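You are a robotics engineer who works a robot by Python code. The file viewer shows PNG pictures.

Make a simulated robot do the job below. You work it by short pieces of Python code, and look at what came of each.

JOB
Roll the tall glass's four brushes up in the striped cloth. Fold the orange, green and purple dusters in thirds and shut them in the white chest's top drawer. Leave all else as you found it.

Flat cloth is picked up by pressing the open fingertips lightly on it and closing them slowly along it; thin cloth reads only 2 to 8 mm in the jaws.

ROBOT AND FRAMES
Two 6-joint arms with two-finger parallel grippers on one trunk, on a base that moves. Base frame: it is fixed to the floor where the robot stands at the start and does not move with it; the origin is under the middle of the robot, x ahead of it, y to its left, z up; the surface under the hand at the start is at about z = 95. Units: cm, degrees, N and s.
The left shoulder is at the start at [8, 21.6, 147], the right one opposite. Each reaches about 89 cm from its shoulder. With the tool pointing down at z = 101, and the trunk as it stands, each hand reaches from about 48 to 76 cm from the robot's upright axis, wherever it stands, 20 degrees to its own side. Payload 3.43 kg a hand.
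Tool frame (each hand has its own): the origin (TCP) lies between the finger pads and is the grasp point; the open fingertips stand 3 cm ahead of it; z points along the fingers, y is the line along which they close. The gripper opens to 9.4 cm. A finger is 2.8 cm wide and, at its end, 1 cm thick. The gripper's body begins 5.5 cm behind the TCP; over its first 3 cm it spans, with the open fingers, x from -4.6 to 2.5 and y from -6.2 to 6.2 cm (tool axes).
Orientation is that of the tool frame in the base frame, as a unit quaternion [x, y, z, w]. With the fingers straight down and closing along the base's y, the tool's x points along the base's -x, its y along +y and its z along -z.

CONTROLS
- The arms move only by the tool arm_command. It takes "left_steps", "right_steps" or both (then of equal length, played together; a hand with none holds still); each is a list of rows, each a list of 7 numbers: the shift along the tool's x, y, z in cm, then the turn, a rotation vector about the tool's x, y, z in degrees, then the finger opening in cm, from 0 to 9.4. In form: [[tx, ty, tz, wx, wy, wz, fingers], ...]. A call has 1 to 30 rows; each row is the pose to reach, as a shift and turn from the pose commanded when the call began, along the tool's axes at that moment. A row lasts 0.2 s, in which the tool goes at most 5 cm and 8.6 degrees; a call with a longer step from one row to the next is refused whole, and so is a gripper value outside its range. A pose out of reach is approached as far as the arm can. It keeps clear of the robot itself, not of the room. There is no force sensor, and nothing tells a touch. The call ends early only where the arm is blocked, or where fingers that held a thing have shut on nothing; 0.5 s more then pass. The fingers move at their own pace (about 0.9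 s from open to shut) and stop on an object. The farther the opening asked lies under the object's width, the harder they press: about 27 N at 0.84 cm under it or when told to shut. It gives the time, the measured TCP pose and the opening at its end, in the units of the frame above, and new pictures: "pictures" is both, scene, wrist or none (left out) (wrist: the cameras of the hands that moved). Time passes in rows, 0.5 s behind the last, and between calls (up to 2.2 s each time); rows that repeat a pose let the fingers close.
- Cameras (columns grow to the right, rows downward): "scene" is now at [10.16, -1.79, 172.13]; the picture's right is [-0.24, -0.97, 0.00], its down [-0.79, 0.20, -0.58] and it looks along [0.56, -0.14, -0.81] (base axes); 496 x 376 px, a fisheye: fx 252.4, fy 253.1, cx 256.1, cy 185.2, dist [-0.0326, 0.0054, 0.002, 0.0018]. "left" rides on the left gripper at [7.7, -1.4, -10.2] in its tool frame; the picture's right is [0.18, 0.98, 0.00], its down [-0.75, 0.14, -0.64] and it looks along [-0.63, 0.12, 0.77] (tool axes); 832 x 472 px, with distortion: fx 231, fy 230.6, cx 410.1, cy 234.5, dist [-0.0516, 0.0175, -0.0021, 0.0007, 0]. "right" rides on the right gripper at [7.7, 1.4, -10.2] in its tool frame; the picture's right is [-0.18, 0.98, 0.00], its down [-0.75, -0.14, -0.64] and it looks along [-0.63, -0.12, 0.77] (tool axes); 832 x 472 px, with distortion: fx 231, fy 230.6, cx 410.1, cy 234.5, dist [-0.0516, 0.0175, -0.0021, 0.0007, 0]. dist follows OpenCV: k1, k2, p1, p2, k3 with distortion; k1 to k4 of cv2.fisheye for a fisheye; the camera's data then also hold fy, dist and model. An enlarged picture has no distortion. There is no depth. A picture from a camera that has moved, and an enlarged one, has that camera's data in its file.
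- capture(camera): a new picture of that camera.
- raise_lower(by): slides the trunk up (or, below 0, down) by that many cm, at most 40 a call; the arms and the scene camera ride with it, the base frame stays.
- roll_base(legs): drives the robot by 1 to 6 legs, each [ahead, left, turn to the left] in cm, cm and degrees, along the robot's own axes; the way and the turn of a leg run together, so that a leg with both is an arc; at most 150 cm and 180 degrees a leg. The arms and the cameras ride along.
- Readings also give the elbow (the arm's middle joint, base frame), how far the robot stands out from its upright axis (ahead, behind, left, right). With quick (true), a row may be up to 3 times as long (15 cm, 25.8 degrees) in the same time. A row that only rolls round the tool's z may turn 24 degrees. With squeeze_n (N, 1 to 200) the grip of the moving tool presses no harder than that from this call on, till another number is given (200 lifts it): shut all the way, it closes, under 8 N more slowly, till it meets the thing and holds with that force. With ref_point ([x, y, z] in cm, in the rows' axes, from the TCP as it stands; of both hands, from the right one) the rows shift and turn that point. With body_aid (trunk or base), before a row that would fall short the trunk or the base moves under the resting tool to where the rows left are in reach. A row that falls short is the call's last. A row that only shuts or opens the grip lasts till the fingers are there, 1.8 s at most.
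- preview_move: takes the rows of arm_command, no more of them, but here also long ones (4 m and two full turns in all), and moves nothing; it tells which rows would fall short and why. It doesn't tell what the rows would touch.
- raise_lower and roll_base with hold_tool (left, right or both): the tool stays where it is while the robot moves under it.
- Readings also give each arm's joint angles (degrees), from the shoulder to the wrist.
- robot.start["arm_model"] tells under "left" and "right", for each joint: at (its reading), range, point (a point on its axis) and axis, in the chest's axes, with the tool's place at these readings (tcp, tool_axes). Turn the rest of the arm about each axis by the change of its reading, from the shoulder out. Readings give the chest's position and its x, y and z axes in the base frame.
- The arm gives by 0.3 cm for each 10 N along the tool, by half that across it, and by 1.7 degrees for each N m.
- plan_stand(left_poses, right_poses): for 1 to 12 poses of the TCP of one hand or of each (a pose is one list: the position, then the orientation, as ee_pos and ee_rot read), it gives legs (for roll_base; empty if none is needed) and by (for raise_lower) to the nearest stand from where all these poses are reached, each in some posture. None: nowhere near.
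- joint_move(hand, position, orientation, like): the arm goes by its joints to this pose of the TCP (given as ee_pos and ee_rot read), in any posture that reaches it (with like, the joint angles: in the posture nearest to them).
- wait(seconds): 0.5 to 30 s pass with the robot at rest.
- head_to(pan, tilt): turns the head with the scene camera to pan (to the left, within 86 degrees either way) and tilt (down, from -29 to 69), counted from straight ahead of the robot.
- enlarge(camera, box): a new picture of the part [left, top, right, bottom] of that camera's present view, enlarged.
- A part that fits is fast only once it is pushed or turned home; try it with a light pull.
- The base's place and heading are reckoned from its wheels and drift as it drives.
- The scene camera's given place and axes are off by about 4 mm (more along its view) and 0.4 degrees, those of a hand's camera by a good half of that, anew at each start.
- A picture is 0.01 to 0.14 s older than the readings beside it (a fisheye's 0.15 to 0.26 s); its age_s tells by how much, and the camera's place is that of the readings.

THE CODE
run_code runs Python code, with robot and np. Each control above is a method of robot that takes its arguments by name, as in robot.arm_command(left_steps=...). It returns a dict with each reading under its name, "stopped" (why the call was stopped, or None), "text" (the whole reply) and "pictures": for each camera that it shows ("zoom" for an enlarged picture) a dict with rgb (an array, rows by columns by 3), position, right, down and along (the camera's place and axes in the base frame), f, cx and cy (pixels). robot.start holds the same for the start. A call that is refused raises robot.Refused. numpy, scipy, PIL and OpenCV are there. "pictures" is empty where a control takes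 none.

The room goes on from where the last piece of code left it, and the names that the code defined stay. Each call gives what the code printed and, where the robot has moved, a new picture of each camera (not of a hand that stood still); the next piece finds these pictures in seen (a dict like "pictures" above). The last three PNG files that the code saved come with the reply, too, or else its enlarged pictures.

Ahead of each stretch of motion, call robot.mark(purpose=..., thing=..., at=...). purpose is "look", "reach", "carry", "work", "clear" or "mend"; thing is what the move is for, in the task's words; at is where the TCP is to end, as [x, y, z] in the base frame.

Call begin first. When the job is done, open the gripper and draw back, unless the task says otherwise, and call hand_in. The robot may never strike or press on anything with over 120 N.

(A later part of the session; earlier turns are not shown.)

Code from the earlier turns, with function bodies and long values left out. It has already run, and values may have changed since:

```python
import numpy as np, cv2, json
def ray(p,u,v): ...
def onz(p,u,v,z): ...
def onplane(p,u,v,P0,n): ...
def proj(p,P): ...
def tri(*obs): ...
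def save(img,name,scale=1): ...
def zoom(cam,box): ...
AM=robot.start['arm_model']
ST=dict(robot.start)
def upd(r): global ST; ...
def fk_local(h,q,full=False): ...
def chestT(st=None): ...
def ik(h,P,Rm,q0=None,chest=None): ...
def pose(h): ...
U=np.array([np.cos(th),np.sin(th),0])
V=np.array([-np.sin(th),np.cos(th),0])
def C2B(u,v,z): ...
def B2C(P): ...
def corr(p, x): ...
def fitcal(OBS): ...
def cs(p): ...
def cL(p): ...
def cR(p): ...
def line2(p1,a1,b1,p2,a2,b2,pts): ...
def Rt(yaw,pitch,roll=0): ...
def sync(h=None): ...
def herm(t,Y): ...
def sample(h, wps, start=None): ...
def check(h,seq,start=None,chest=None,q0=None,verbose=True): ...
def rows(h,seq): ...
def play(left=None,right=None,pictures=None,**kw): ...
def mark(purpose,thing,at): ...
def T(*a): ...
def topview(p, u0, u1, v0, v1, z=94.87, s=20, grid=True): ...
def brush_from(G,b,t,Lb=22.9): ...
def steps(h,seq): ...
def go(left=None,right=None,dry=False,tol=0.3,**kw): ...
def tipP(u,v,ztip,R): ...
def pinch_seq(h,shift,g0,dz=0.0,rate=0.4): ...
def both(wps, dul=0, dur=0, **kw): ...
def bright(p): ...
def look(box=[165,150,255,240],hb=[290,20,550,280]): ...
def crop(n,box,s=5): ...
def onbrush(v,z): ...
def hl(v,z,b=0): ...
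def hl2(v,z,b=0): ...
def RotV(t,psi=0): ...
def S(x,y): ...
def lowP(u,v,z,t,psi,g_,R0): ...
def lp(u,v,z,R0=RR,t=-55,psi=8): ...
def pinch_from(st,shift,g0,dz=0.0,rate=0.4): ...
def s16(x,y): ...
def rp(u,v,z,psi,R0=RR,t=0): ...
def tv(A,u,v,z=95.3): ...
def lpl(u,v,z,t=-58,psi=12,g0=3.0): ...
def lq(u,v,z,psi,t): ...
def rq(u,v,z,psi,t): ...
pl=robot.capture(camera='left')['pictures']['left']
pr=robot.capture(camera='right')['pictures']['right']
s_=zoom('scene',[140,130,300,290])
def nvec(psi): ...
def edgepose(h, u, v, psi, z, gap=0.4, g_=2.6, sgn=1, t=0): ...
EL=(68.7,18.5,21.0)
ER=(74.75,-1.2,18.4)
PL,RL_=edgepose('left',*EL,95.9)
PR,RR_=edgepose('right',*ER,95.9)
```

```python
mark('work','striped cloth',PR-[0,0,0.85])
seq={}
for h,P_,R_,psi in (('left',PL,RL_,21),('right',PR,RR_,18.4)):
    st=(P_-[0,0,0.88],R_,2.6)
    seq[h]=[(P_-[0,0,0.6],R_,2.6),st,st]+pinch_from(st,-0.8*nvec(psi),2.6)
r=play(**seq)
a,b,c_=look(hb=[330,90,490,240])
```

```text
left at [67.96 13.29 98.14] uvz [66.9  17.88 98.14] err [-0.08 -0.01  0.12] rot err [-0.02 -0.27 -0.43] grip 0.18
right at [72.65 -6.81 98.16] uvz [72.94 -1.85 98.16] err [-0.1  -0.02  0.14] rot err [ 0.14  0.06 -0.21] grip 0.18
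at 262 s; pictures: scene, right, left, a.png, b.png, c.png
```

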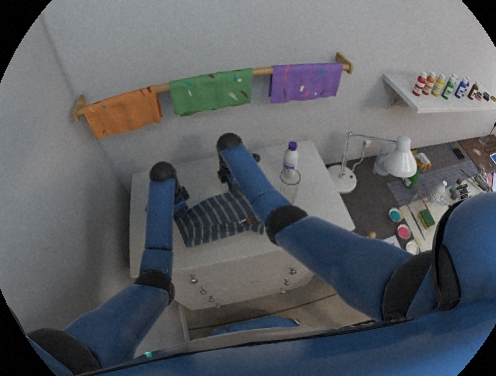

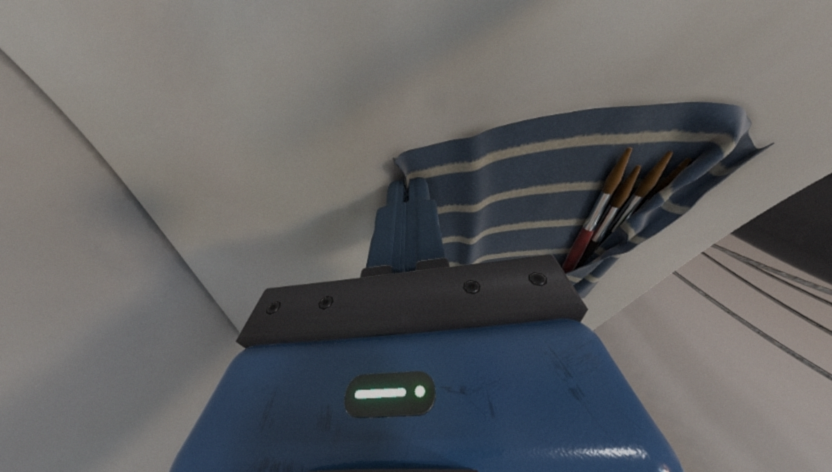

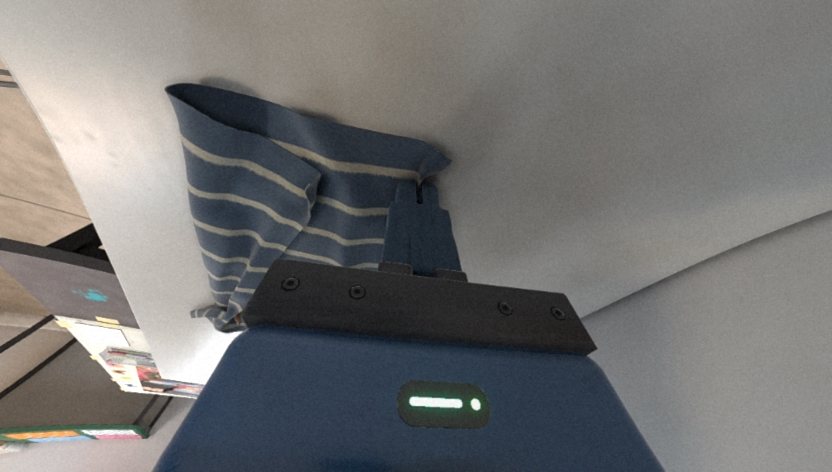

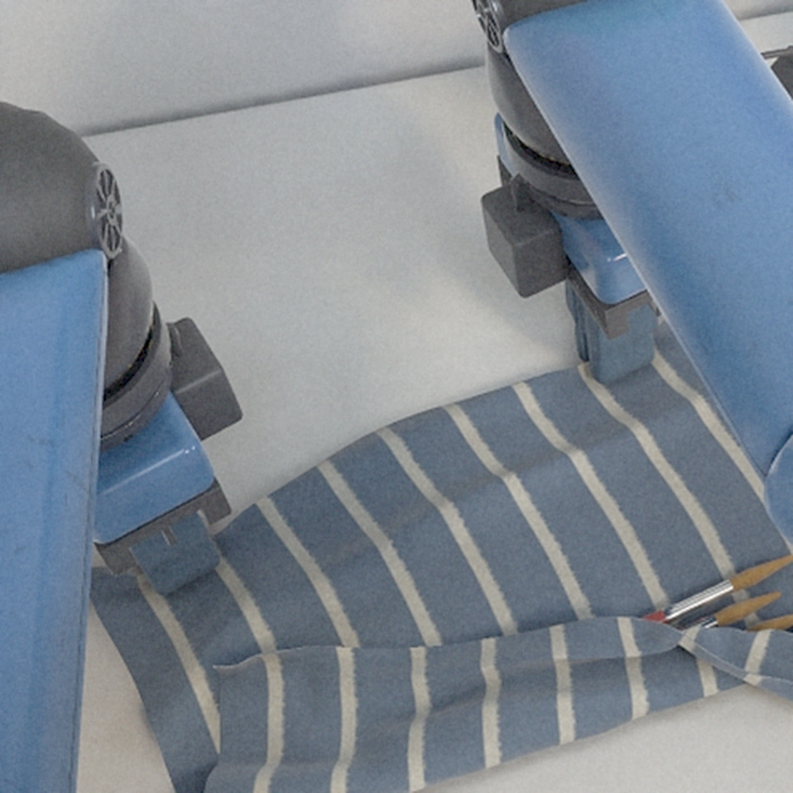

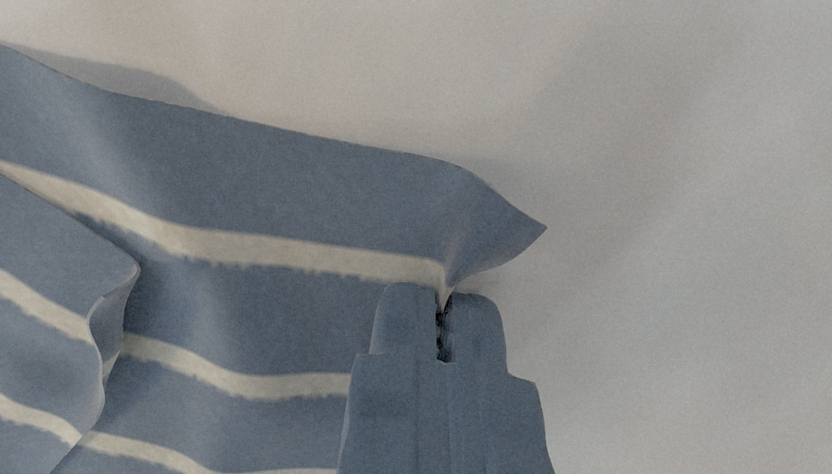

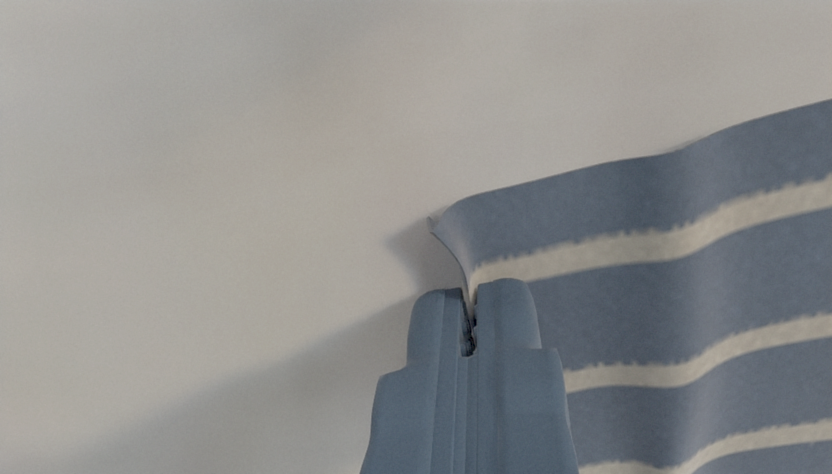

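```python
L1=lq(65.6,17.5,98.5,19,-3);L2=lq(62.3,16.4,102.0,14,-8);L3=lq(58.0,15.3,103.3,10,-13)
R1=rq(71.4,-2.3,99.2,17,-3);R2=rq(67.0,-3.6,103.5,13,-8);R3=rq(61.5,-4.9,105.0,9,-13)
mark('work','striped cloth',R3[0])
r=go(left=[(3,*L1,0),(3,*L2,0),(3,*L3,0)],right=[(3,*R1,0),(3,*R2,0),(3,*R3,0)])
a,b,c_=look(box=[160,160,270,260],hb=[230,0,590,280])
```

```text
left at [ 58.12  11.32 106.27] uvz [ 57.22  15.25 106.27] err [-0.11  0.02  0.05] rot err [ 0.08 -0.04 -0.18] grip 0.18
right at [ 60.19  -9.16 108.  ] uvz [ 60.67  -5.04 108.  ] err [-0.17  0.02  0.08] rot err [ 0.03 -0.05  0.17] grip 0.18
at 265 s; pictures: scene, right, left, a.png, b.png, c.png
```

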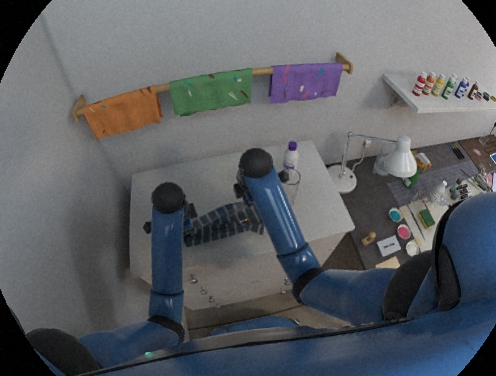

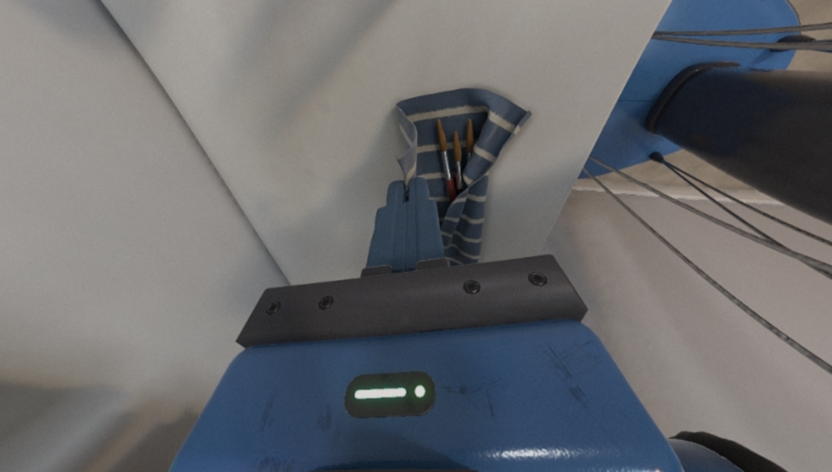

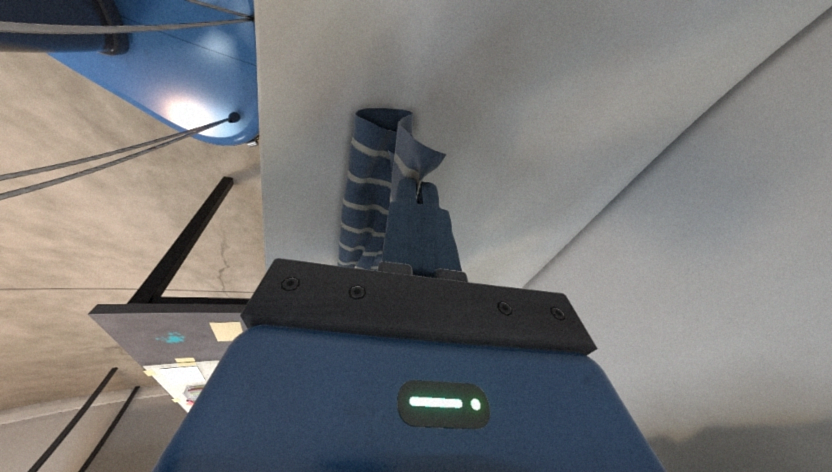

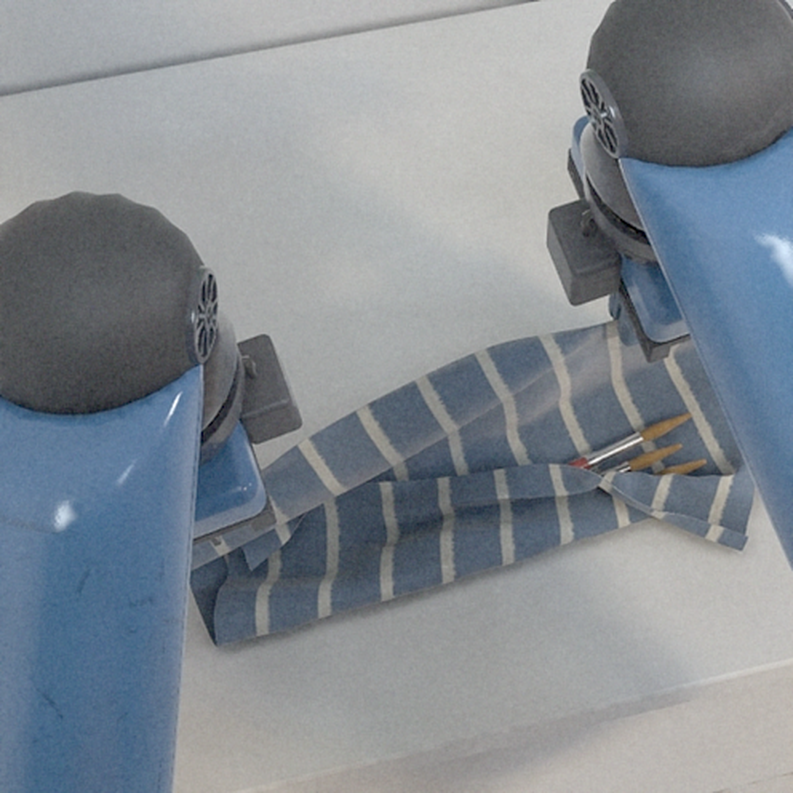

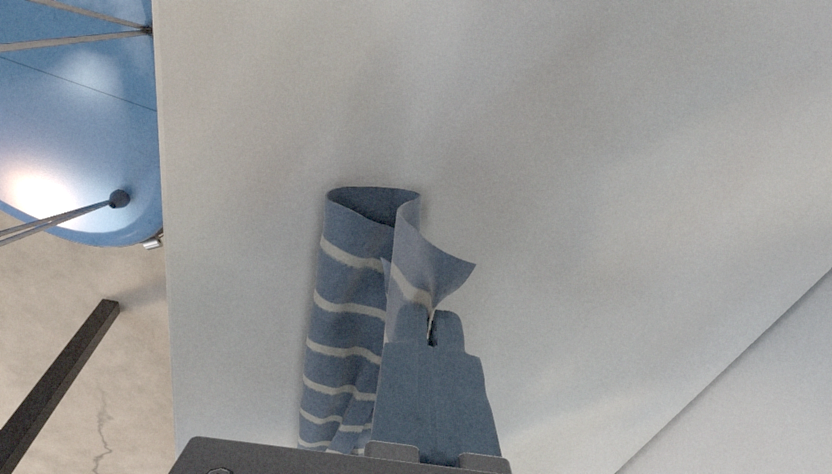

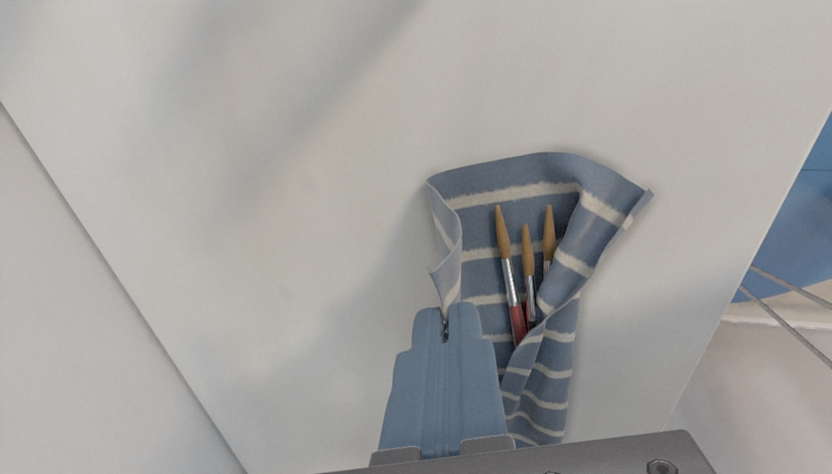

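```python
save(topview(cs(a),45,72,-14,26,z=95.3,s=22),'a.png')
save(topview(cL(b),45,72,-14,26,z=95.3,s=22),'b.png')
save(topview(cR(c_),45,72,-14,26,z=95.3,s=22),'c.png')
```

```text
at 265 s; pictures: a.png, b.png, c.png
```

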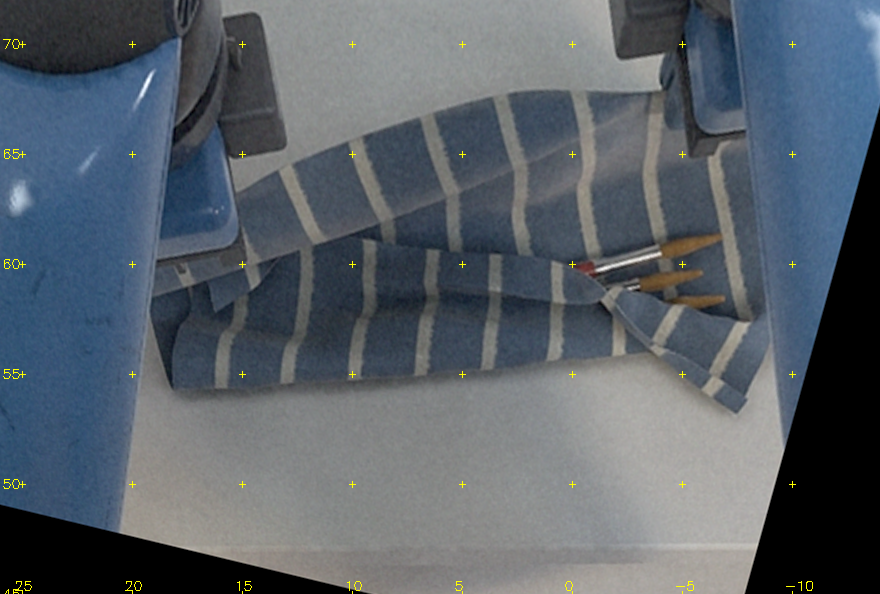

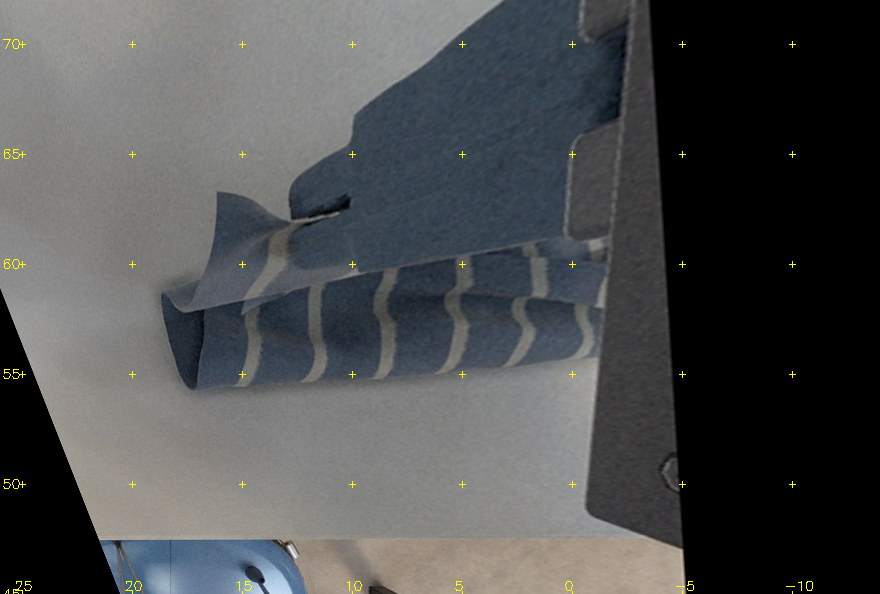

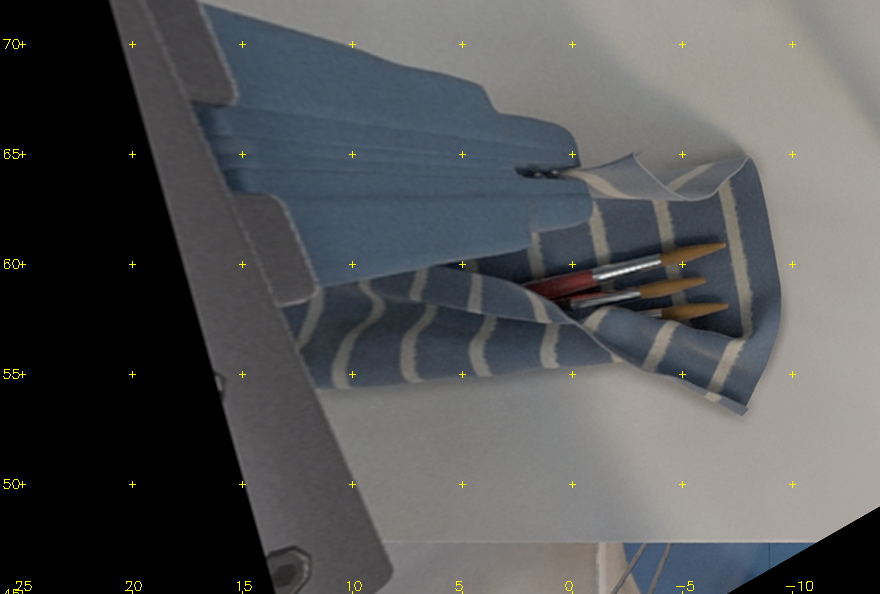

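```python
L4=lq(54.2,14.9,101.8,6,-19);L5=lq(50.9,14.8,98.0,2,-25)
R4=rq(56.0,-5.5,103.2,5,-19);R5=rq(51.2,-5.6,98.2,2,-25)
mark('work','striped cloth',R5[0])
r=go(left=[(3,*L4,0),(4,*L5,0)],right=[(3,*R4,0),(4,*R5,0)])
a,b,c_=look(box=[165,175,275,270],hb=[260,20,580,280])
```

```text
left at [ 50.46  11.41 100.8 ] uvz [ 49.57  14.82 100.8 ] err [-0.06  0.01  0.08] rot err [-0.06  0.14 -0.05] grip 0.18
right at [ 49.35  -9.07 100.93] uvz [ 49.85  -5.69 100.93] err [-0.08  0.01  0.01] rot err [-0.18  0.11  0.06] grip 0.18
at 267 s; pictures: scene, right, left, a.png, b.png, c.png
```

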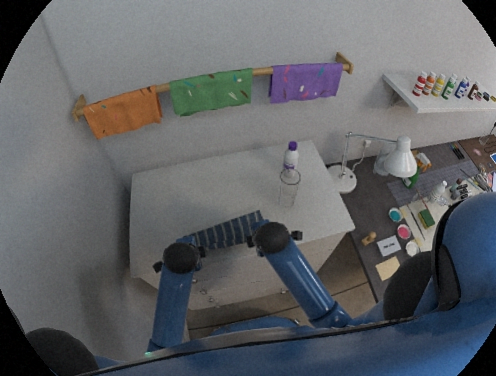

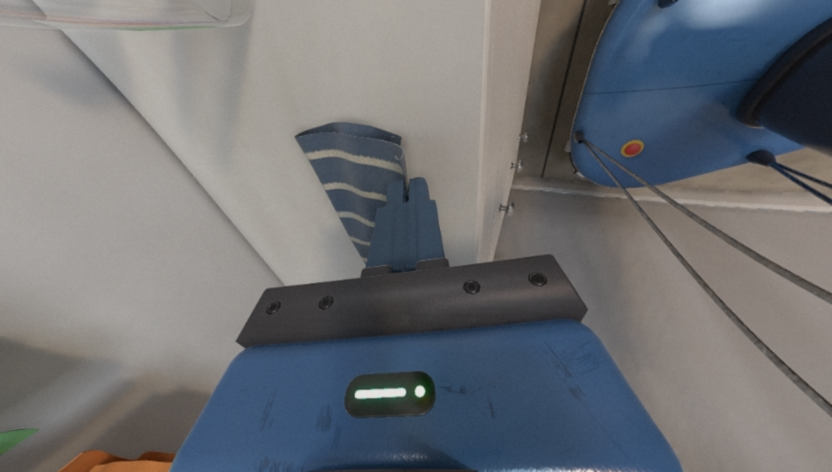

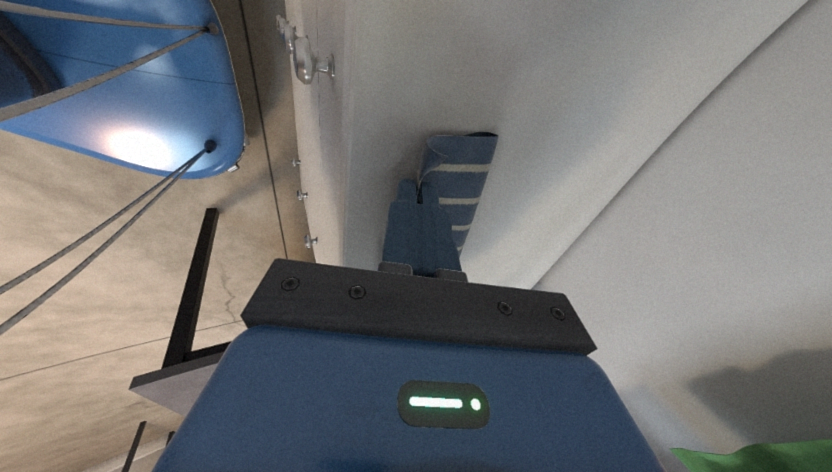

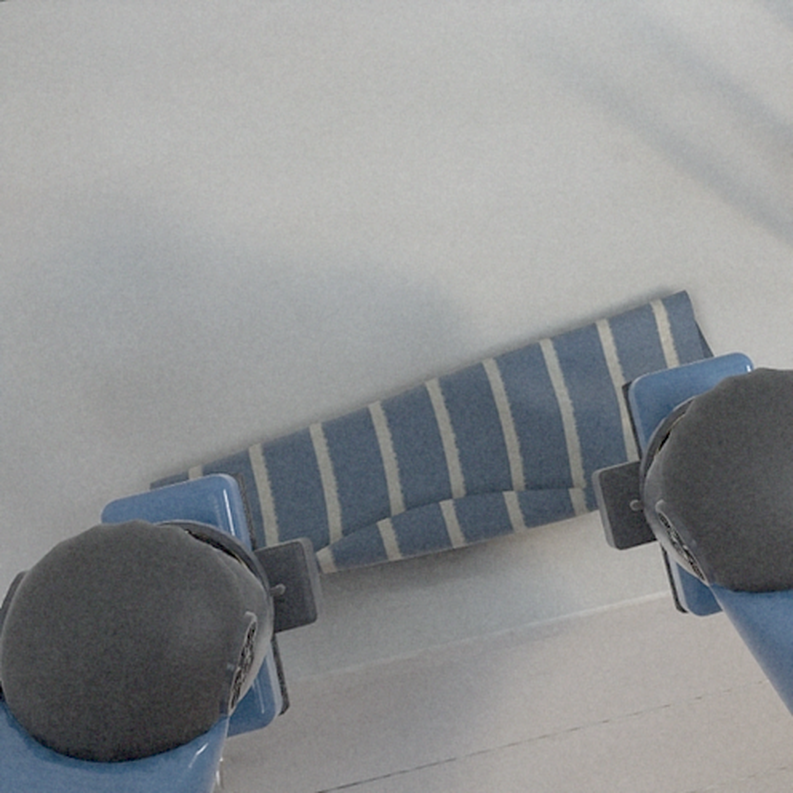

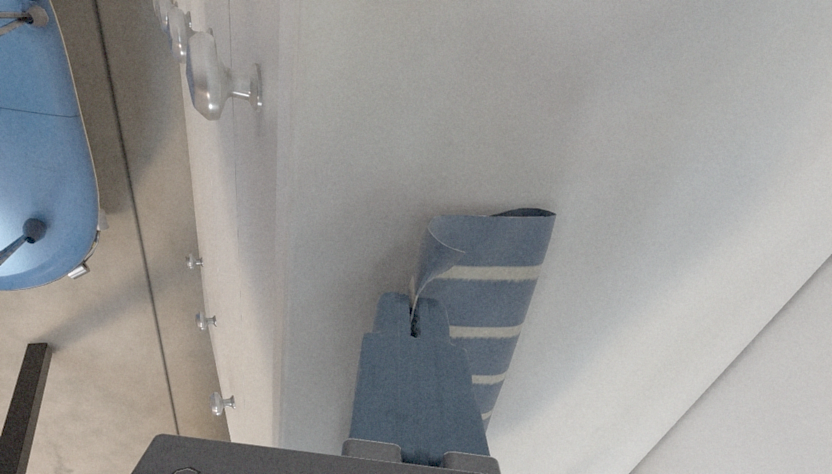

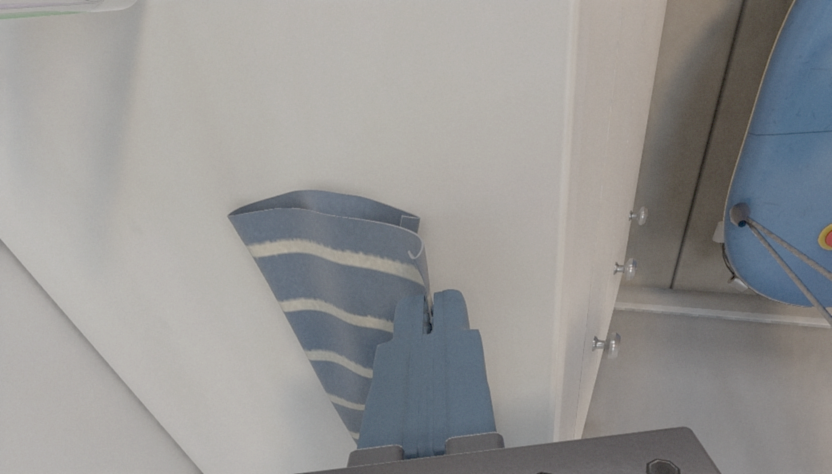

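```python
save(topview(cs(a),45,72,-14,26,z=95.5,s=22),'a.png')
save(topview(cL(b),45,72,-14,26,z=95.5,s=22),'b.png')
save(topview(cR(c_),45,72,-14,26,z=95.5,s=22),'c.png')
```

```text
at 267 s; pictures: a.png, b.png, c.png
```

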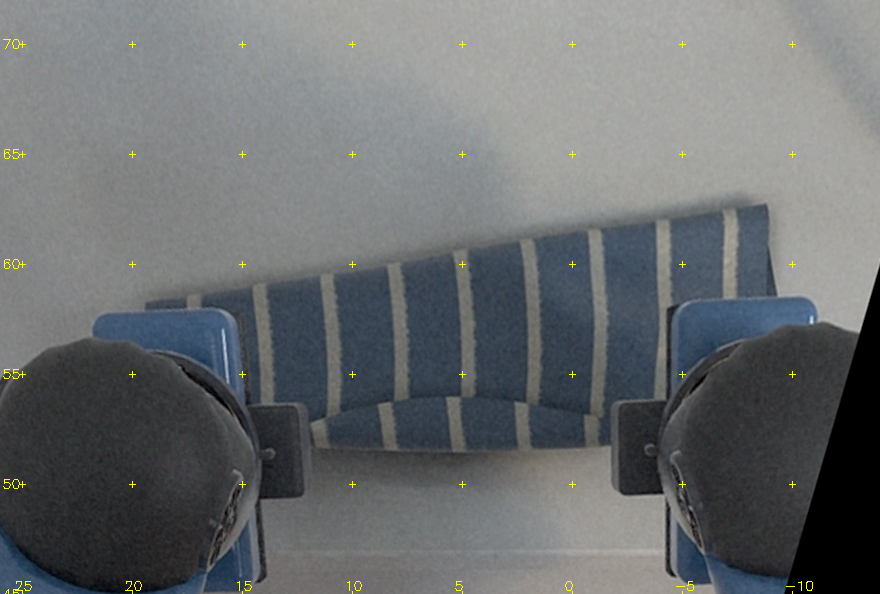

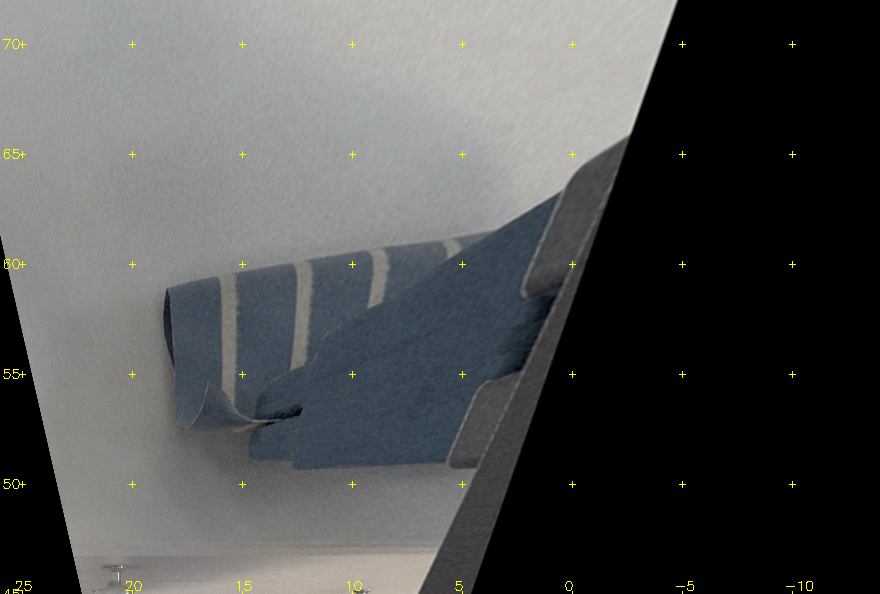

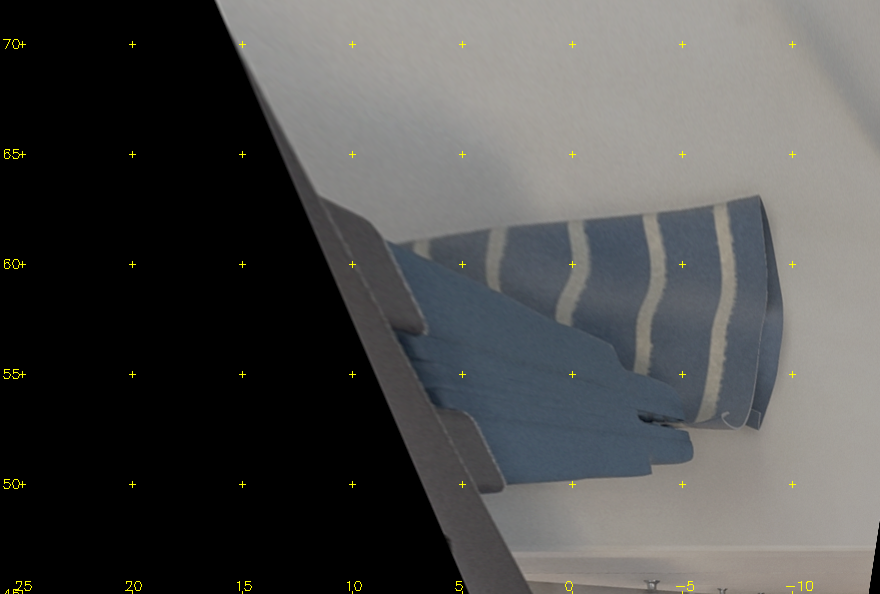

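```python
L6=lq(49.6,15.05,96.9,2,-52);R6=rq(49.9,-5.85,96.9,2,-52)
mark('work','striped cloth',R6[0])
go(left=[(5,*L6,0)],right=[(5,*R6,0)],dry=True)
r=go(left=[(5,*L6,0)],right=[(5,*R6,0)])
a,b,c_=look(box=[165,185,275,280],hb=[260,20,580,280])
```

```text
left n 5 step 0.9 cm 8.0 deg, ik err 0.00, joint step 11 
   qmin [-40. -28.   0. 121. -38. -85. -63.] qmax [-27. -14.   0. 125. -12. -56. -38.] end [-40. -28.   0. 121. -38. -56. -38.] 
   elbow end [  9.  35. 113.] min z elbow/wrist 111.0 111.0
right n 5 step 1.0 cm 8.0 deg, ik err 0.00, joint step 12 
   qmin [-34. -29.   0. 122. -32. -84. -69.] qmax [-24. -15.   0. 126.  -9. -50. -47.] end [-34. -29.   0. 122. -32. -50. -47.] 
   elbow end [  3. -25. 114.] min z elbow/wrist 111.0 111.0
left at [48.01 11.73 98.75] uvz [47.1  14.97 98.75] err [-0.14 -0.04  0.  ] rot err [-0.32 -0.23 -0.2 ] grip 0.18
right at [46.88 -9.16 98.83] uvz [47.39 -5.95 98.83] err [-0.14  0.04  0.08] rot err [ 0.03  0.11 -0.02] grip 0.18
at 268 s; pictures: scene, right, left, a.png, b.png, c.png
```

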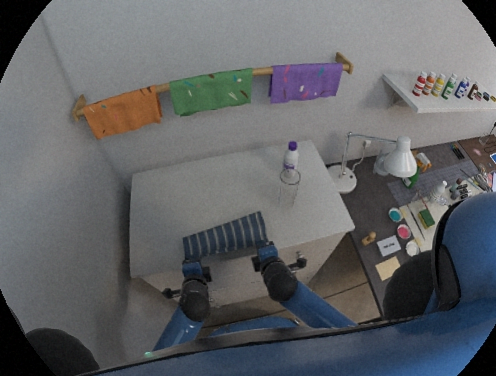

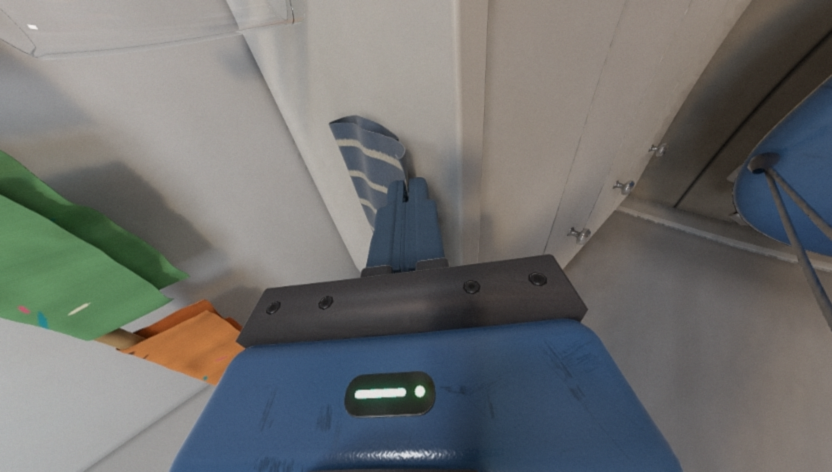

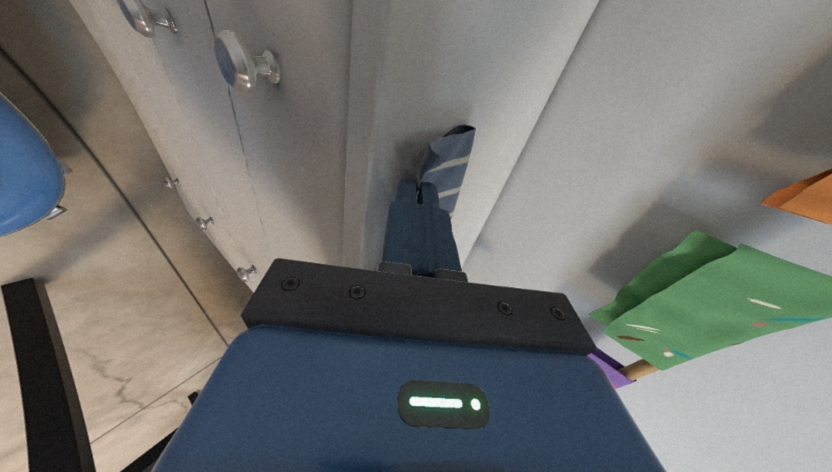

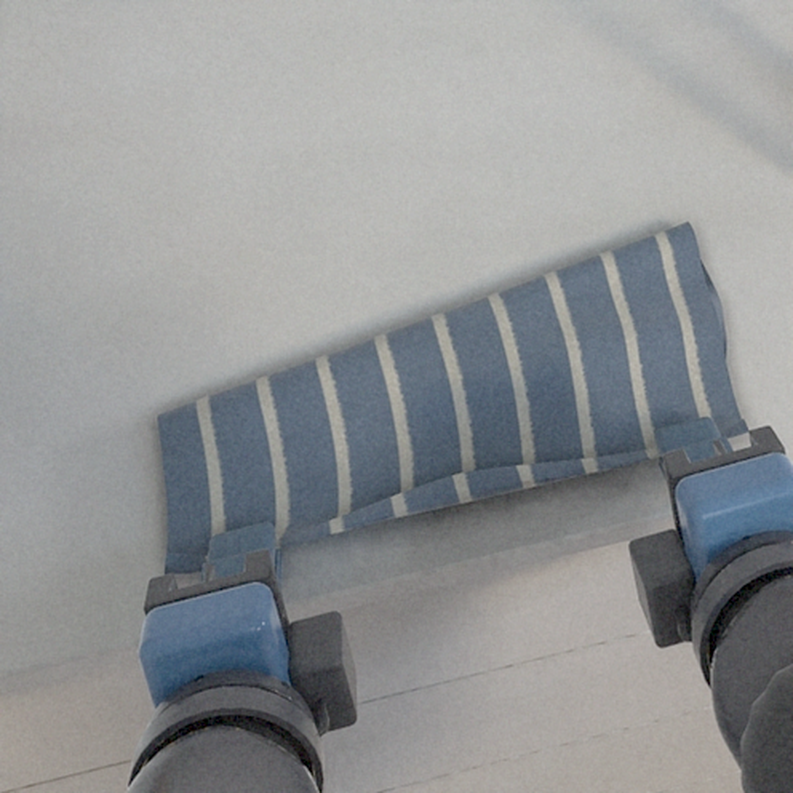

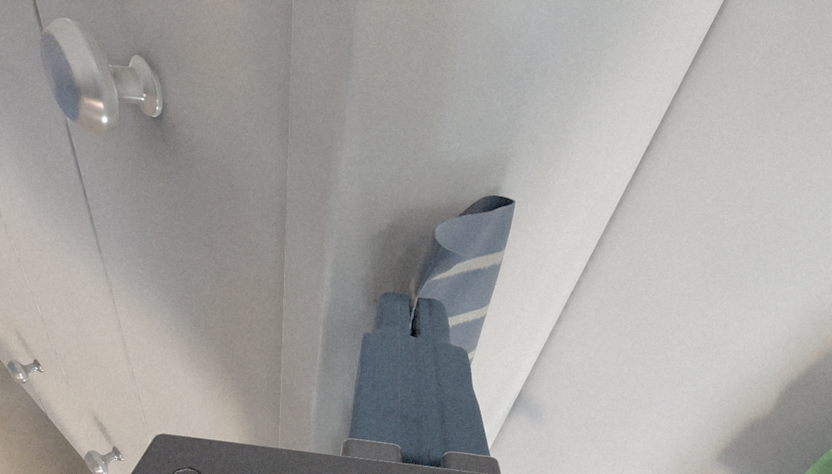

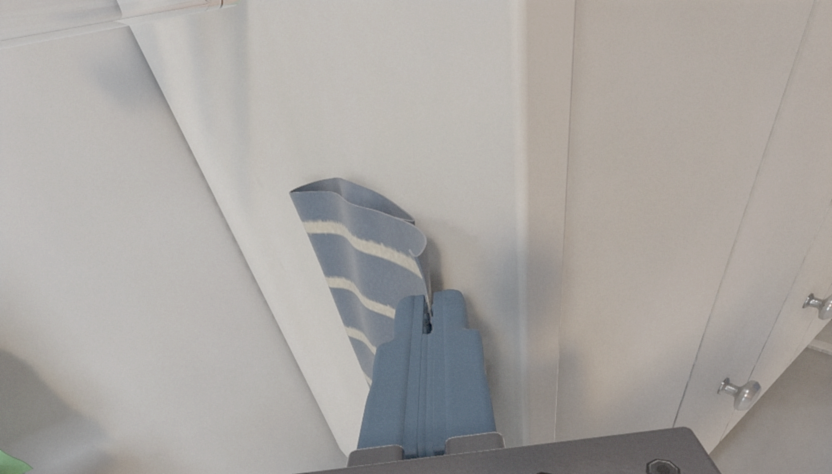

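```python
save(topview(cs(a),44,72,-14,26,z=95.5,s=22),'a.png')
save(topview(cL(b),44,72,-14,26,z=95.5,s=22),'b.png')
save(topview(cR(c_),44,72,-14,26,z=95.5,s=22),'c.png')
```

```text
at 268 s; pictures: a.png, b.png, c.png
```

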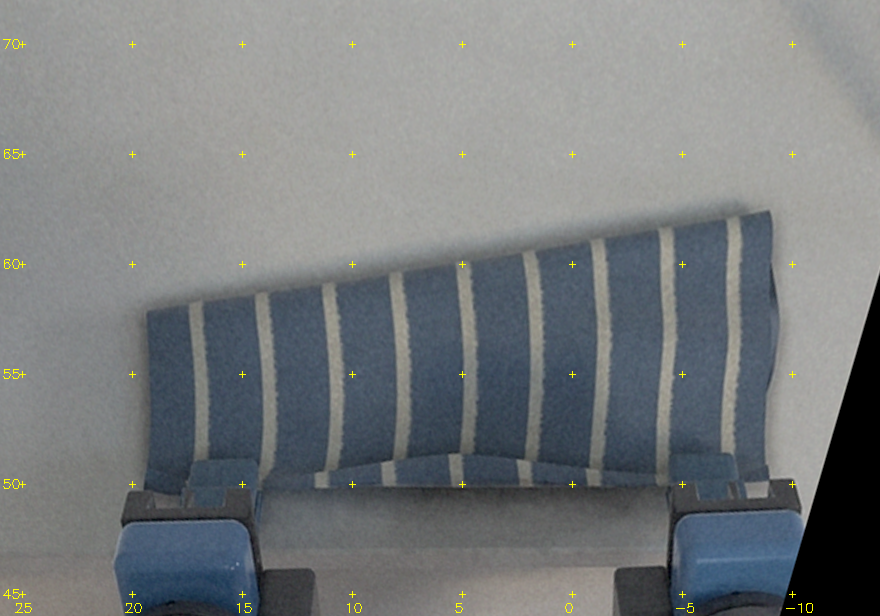

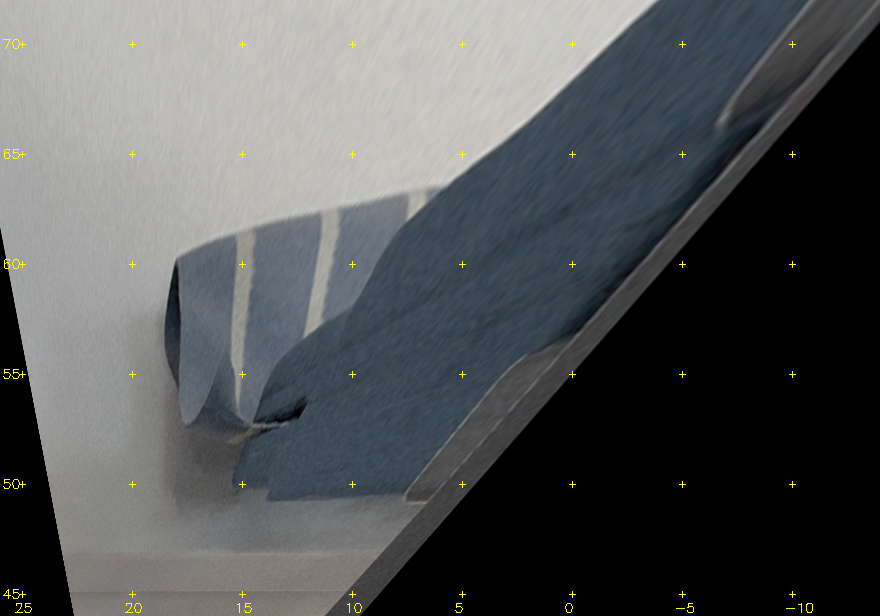

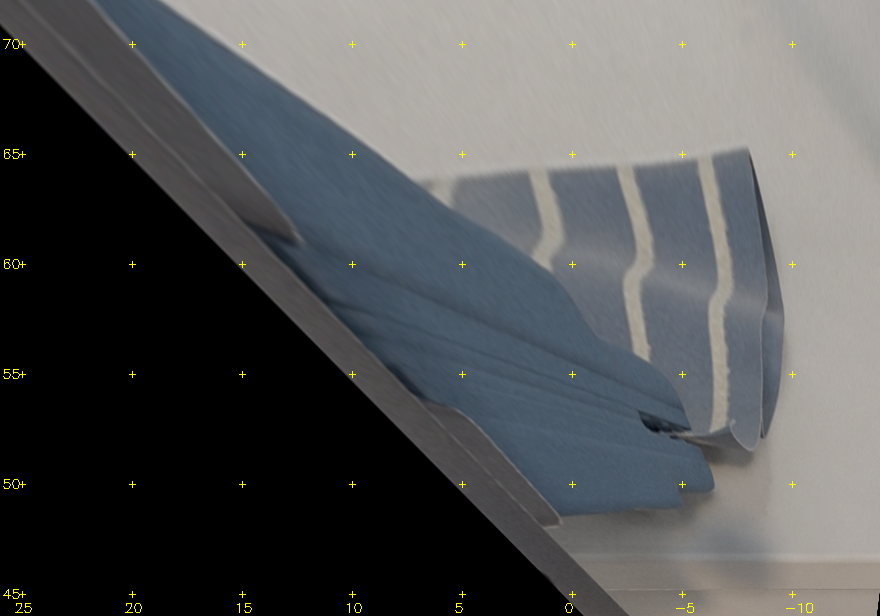

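```python
L7=lq(49.3,15.05,96.8,2,-52);R7=rq(49.6,-5.85,96.8,2,-52)
L8=lq(47.0,15.0,96.9,2,-50);R8=rq(47.3,-5.8,96.9,2,-50)
L9=lq(47.5,14.9,101.0,3,-36);R9=rq(48.0,-4.6,101.0,3,-36)
LH=lq(56.2,14.5,101.0,7,0);RH=rq(58.0,0.5,101.0,7,0)
mark('clear','striped cloth',R8[0])
r=play(left=[(*L7,1.0),(*L7,1.6),(*L7,1.6),(*L7,1.6)]+sample('left',[(3,*L8,1.6)],start=(*L7,1.6)),right=[(*R7,1.0),(*R7,1.6),(*R7,1.6),(*R7,1.6)]+sample('right',[(3,*R8,1.6)],start=(*R7,1.6)))
mark('reach','striped cloth',RH[0])
r=go(left=[(3,*L9,2.5),(6,*LH,6.0)],right=[(3,*R9,2.5),(6,*RH,7.0)])
a,b,c_=look(box=[165,185,275,280],hb=[280,40,560,260])
```

```text
left at [45.47 11.96 98.83] uvz [44.55 15.02 98.83] err [-0.15  0.06  0.  ] rot err [ 0.06  0.05 -0.11] grip 1.59
right at [44.38 -8.92 98.88] uvz [44.88 -5.88 98.88] err [-0.12  0.06  0.05] rot err [ 0.05 -0.15 -0.16] grip 1.59
BAD left 2.446435679490536 8.05383927708849 1.1902078603649917
BAD right 2.987919658054396 8.05240433997392 0.5279399711990422
at 271 s; pictures: scene, right, left, a.png, b.png, c.png
```

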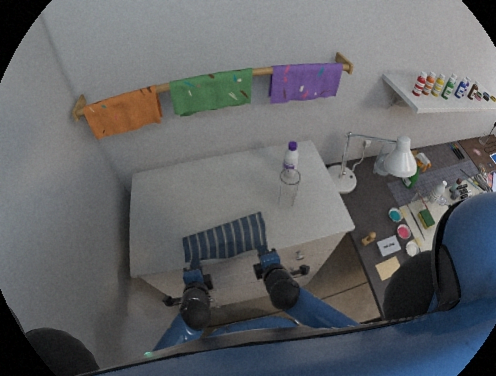

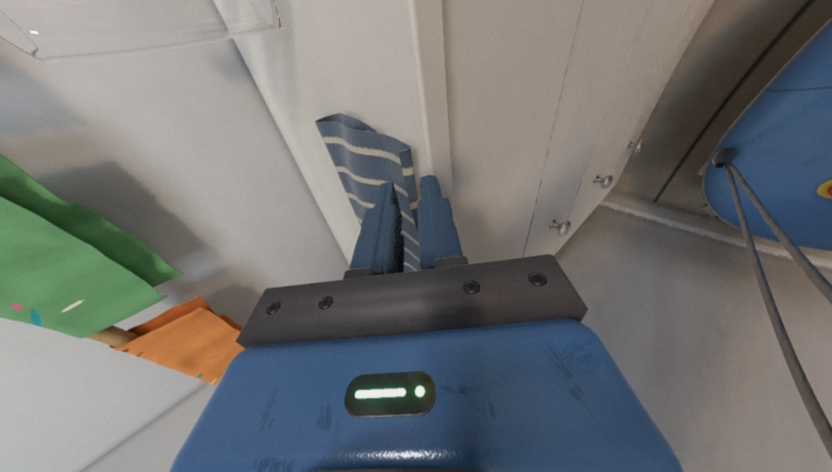

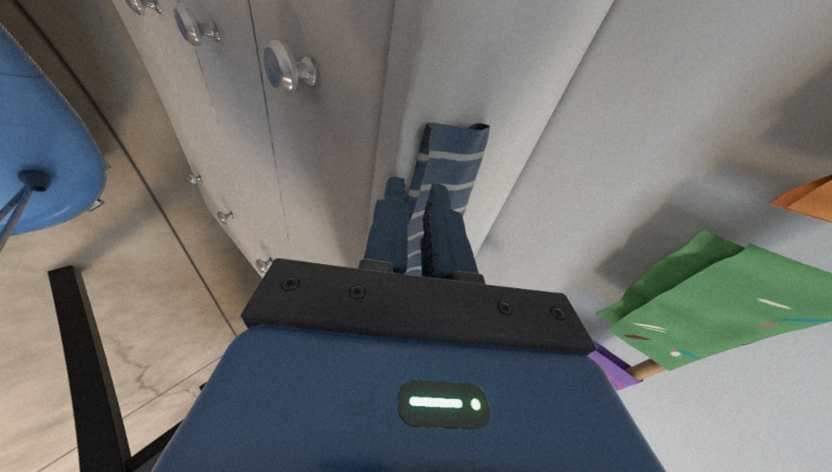

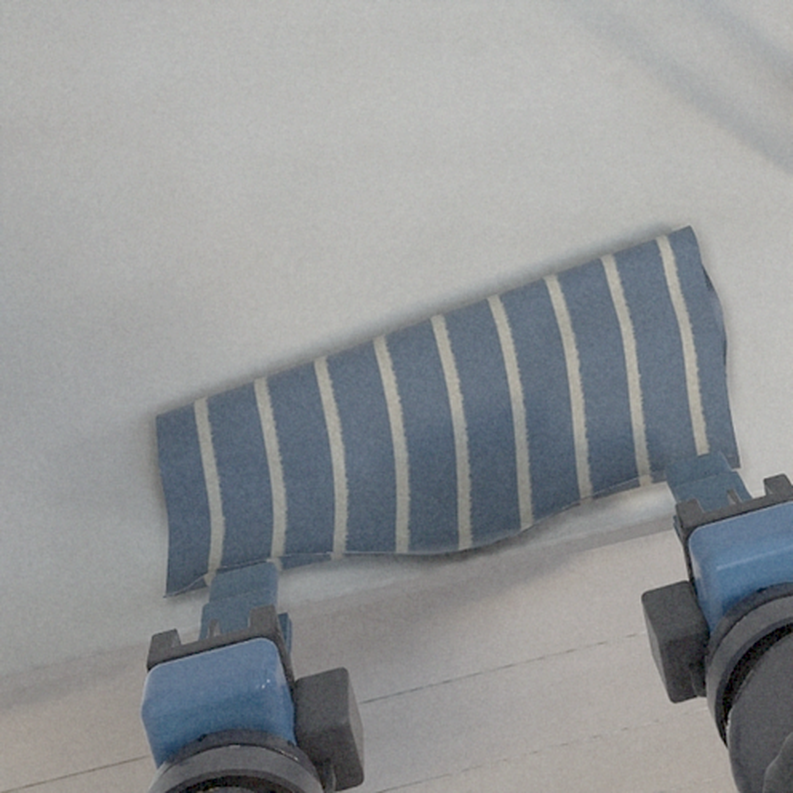

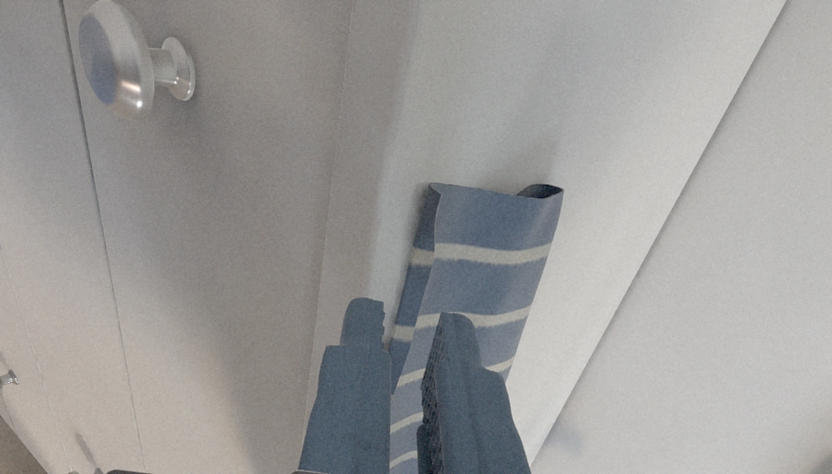

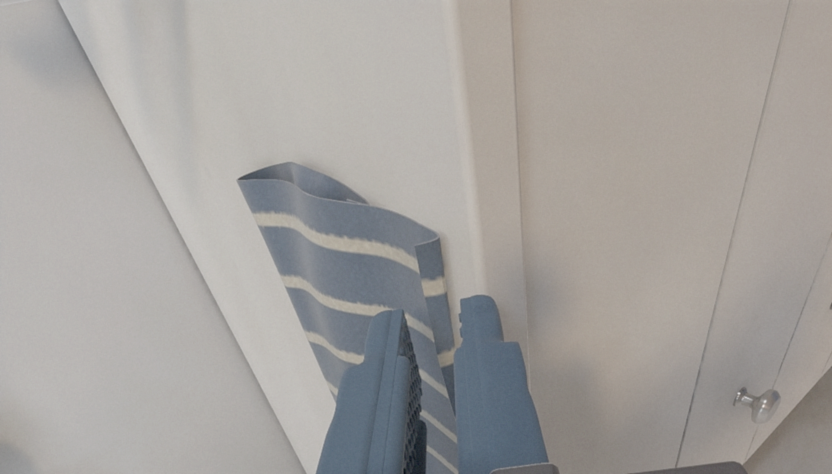

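```python
save(topview(cs(a),44,72,-14,26,z=95.5,s=22),'a.png')
for z,t in ((101,-5),(99,-2),(95.25,0),(95.25,3),(104,-20)):
    out=[]
    for h,f,(u,v) in (('left',lq,(56.2,14.5)),('right',rq,(58,0.5))):
        q,e=ik(h,*f(u,v,z,7,t));out.append((round(e,2),q.round()))
    print(z,t,out)
for u,z,t in ((88,102,-35),(88,102,-20),(82,96.5,-45),(82,96.5,-30)):
    out=[]
    for h,f,(du,v) in (('left',lq,(0,14.5)),('right',rq,(0,0.5))):
        q,e=ik(h,*f(u+du,v,z,0,t));out.append((round(e,2),q.round()))
    print(u,z,t,out)
```

```text
101 -5 [(0.0, array([ -18.,    9.,    0.,  110.,   -1., -115.,  -66.])), (0.0, array([ -23.,   14.,    0.,  104.,   -0., -113.,  -74.]))]
99 -2 [(0.0, array([ -17.,   10.,    0.,  106.,    0., -114.,  -66.])), (0.0, array([ -22.,   15.,    0.,   99.,    0., -112.,  -74.]))]
95.25 0 [(0.0, array([ -16.,   10.,    0.,  100.,    1., -109.,  -66.])), (0.0, array([ -22.,   15.,    0.,   92.,    1., -107.,  -74.]))]
95.25 3 [(0.0, array([ -16.,   11.,    0.,   97.,    2., -111.,  -67.])), (0.0, array([ -22.,   17.,    0.,   89.,    2., -109.,  -75.]))]
104 -20 [(0.0, array([ -22.,    3.,    0.,  122.,   -9., -106.,  -65.])), (0.0, array([ -25.,    7.,    0.,  117.,   -5., -104.,  -74.]))]
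88 102 -35 [(0.0, array([-11.,  42.,   0.,  53.,  -6., -60., -78.])), (0.0, array([-16.,  45.,   0.,  48., -10., -58., -71.]))]
88 102 -20 [(0.0, array([-10.,  59.,   0.,  24.,  -3., -63., -79.])), (0.53, array([-15.,  65.,   0.,  12.,  -5., -57., -73.]))]
82 96.5 -45 [(0.0, array([-13.,  24.,   0.,  69., -11., -49., -73.])), (0.0, array([-19.,  26.,   0.,  65., -17., -49., -65.]))]
82 96.5 -30 [(0.0, array([-12.,  33.,   0.,  61.,  -6., -64., -77.])), (0.0, array([-17.,  35.,   0.,  56.,  -9., -63., -71.]))]
at 271 s; pictures: a.png
```

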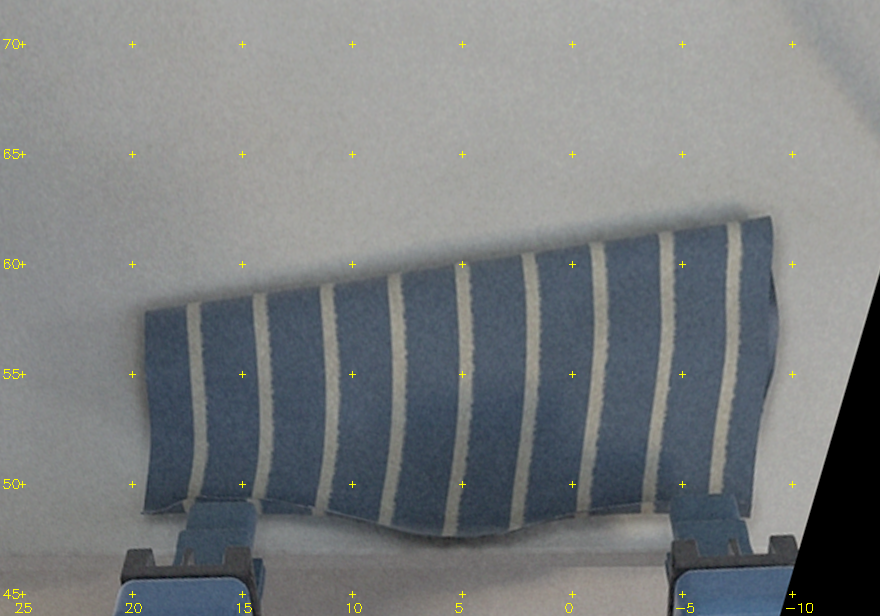

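```python
L9=lq(47.6,14.9,100.0,3,-40);R9=rq(48.0,-4.8,100.0,3,-40)
LM=lq(53.5,14.6,101.0,6,-15);RM=rq(55.0,-0.8,101.0,6,-15)
LH=lq(56.0,14.5,98.2,7,-1);RH=rq(57.9,0.5,98.2,7,-1)
mark('reach','striped cloth',RH[0])
r=go(left=[(2,*L9,2.5),(4,*LM,5.5),(3,*LH,6.2)],right=[(2,*R9,2.5),(4,*RM,6.2),(3,*RH,7.2)])
a,b,c_=look(box=[165,175,275,270],hb=[300,70,520,250])
```

```text
left at [ 56.67  10.71 101.27] uvz [ 55.81  14.54 101.27] err [-0.13  0.    0.07] rot err [-0.16 -0.11 -0.25] grip 6.29
right at [ 57.7   -3.49 101.28] uvz [ 57.8    0.44 101.28] err [-0.05  0.    0.08] rot err [ 0.11 -0.16 -0.19] grip 7.22
at 273 s; pictures: scene, right, left, a.png, b.png, c.png
```

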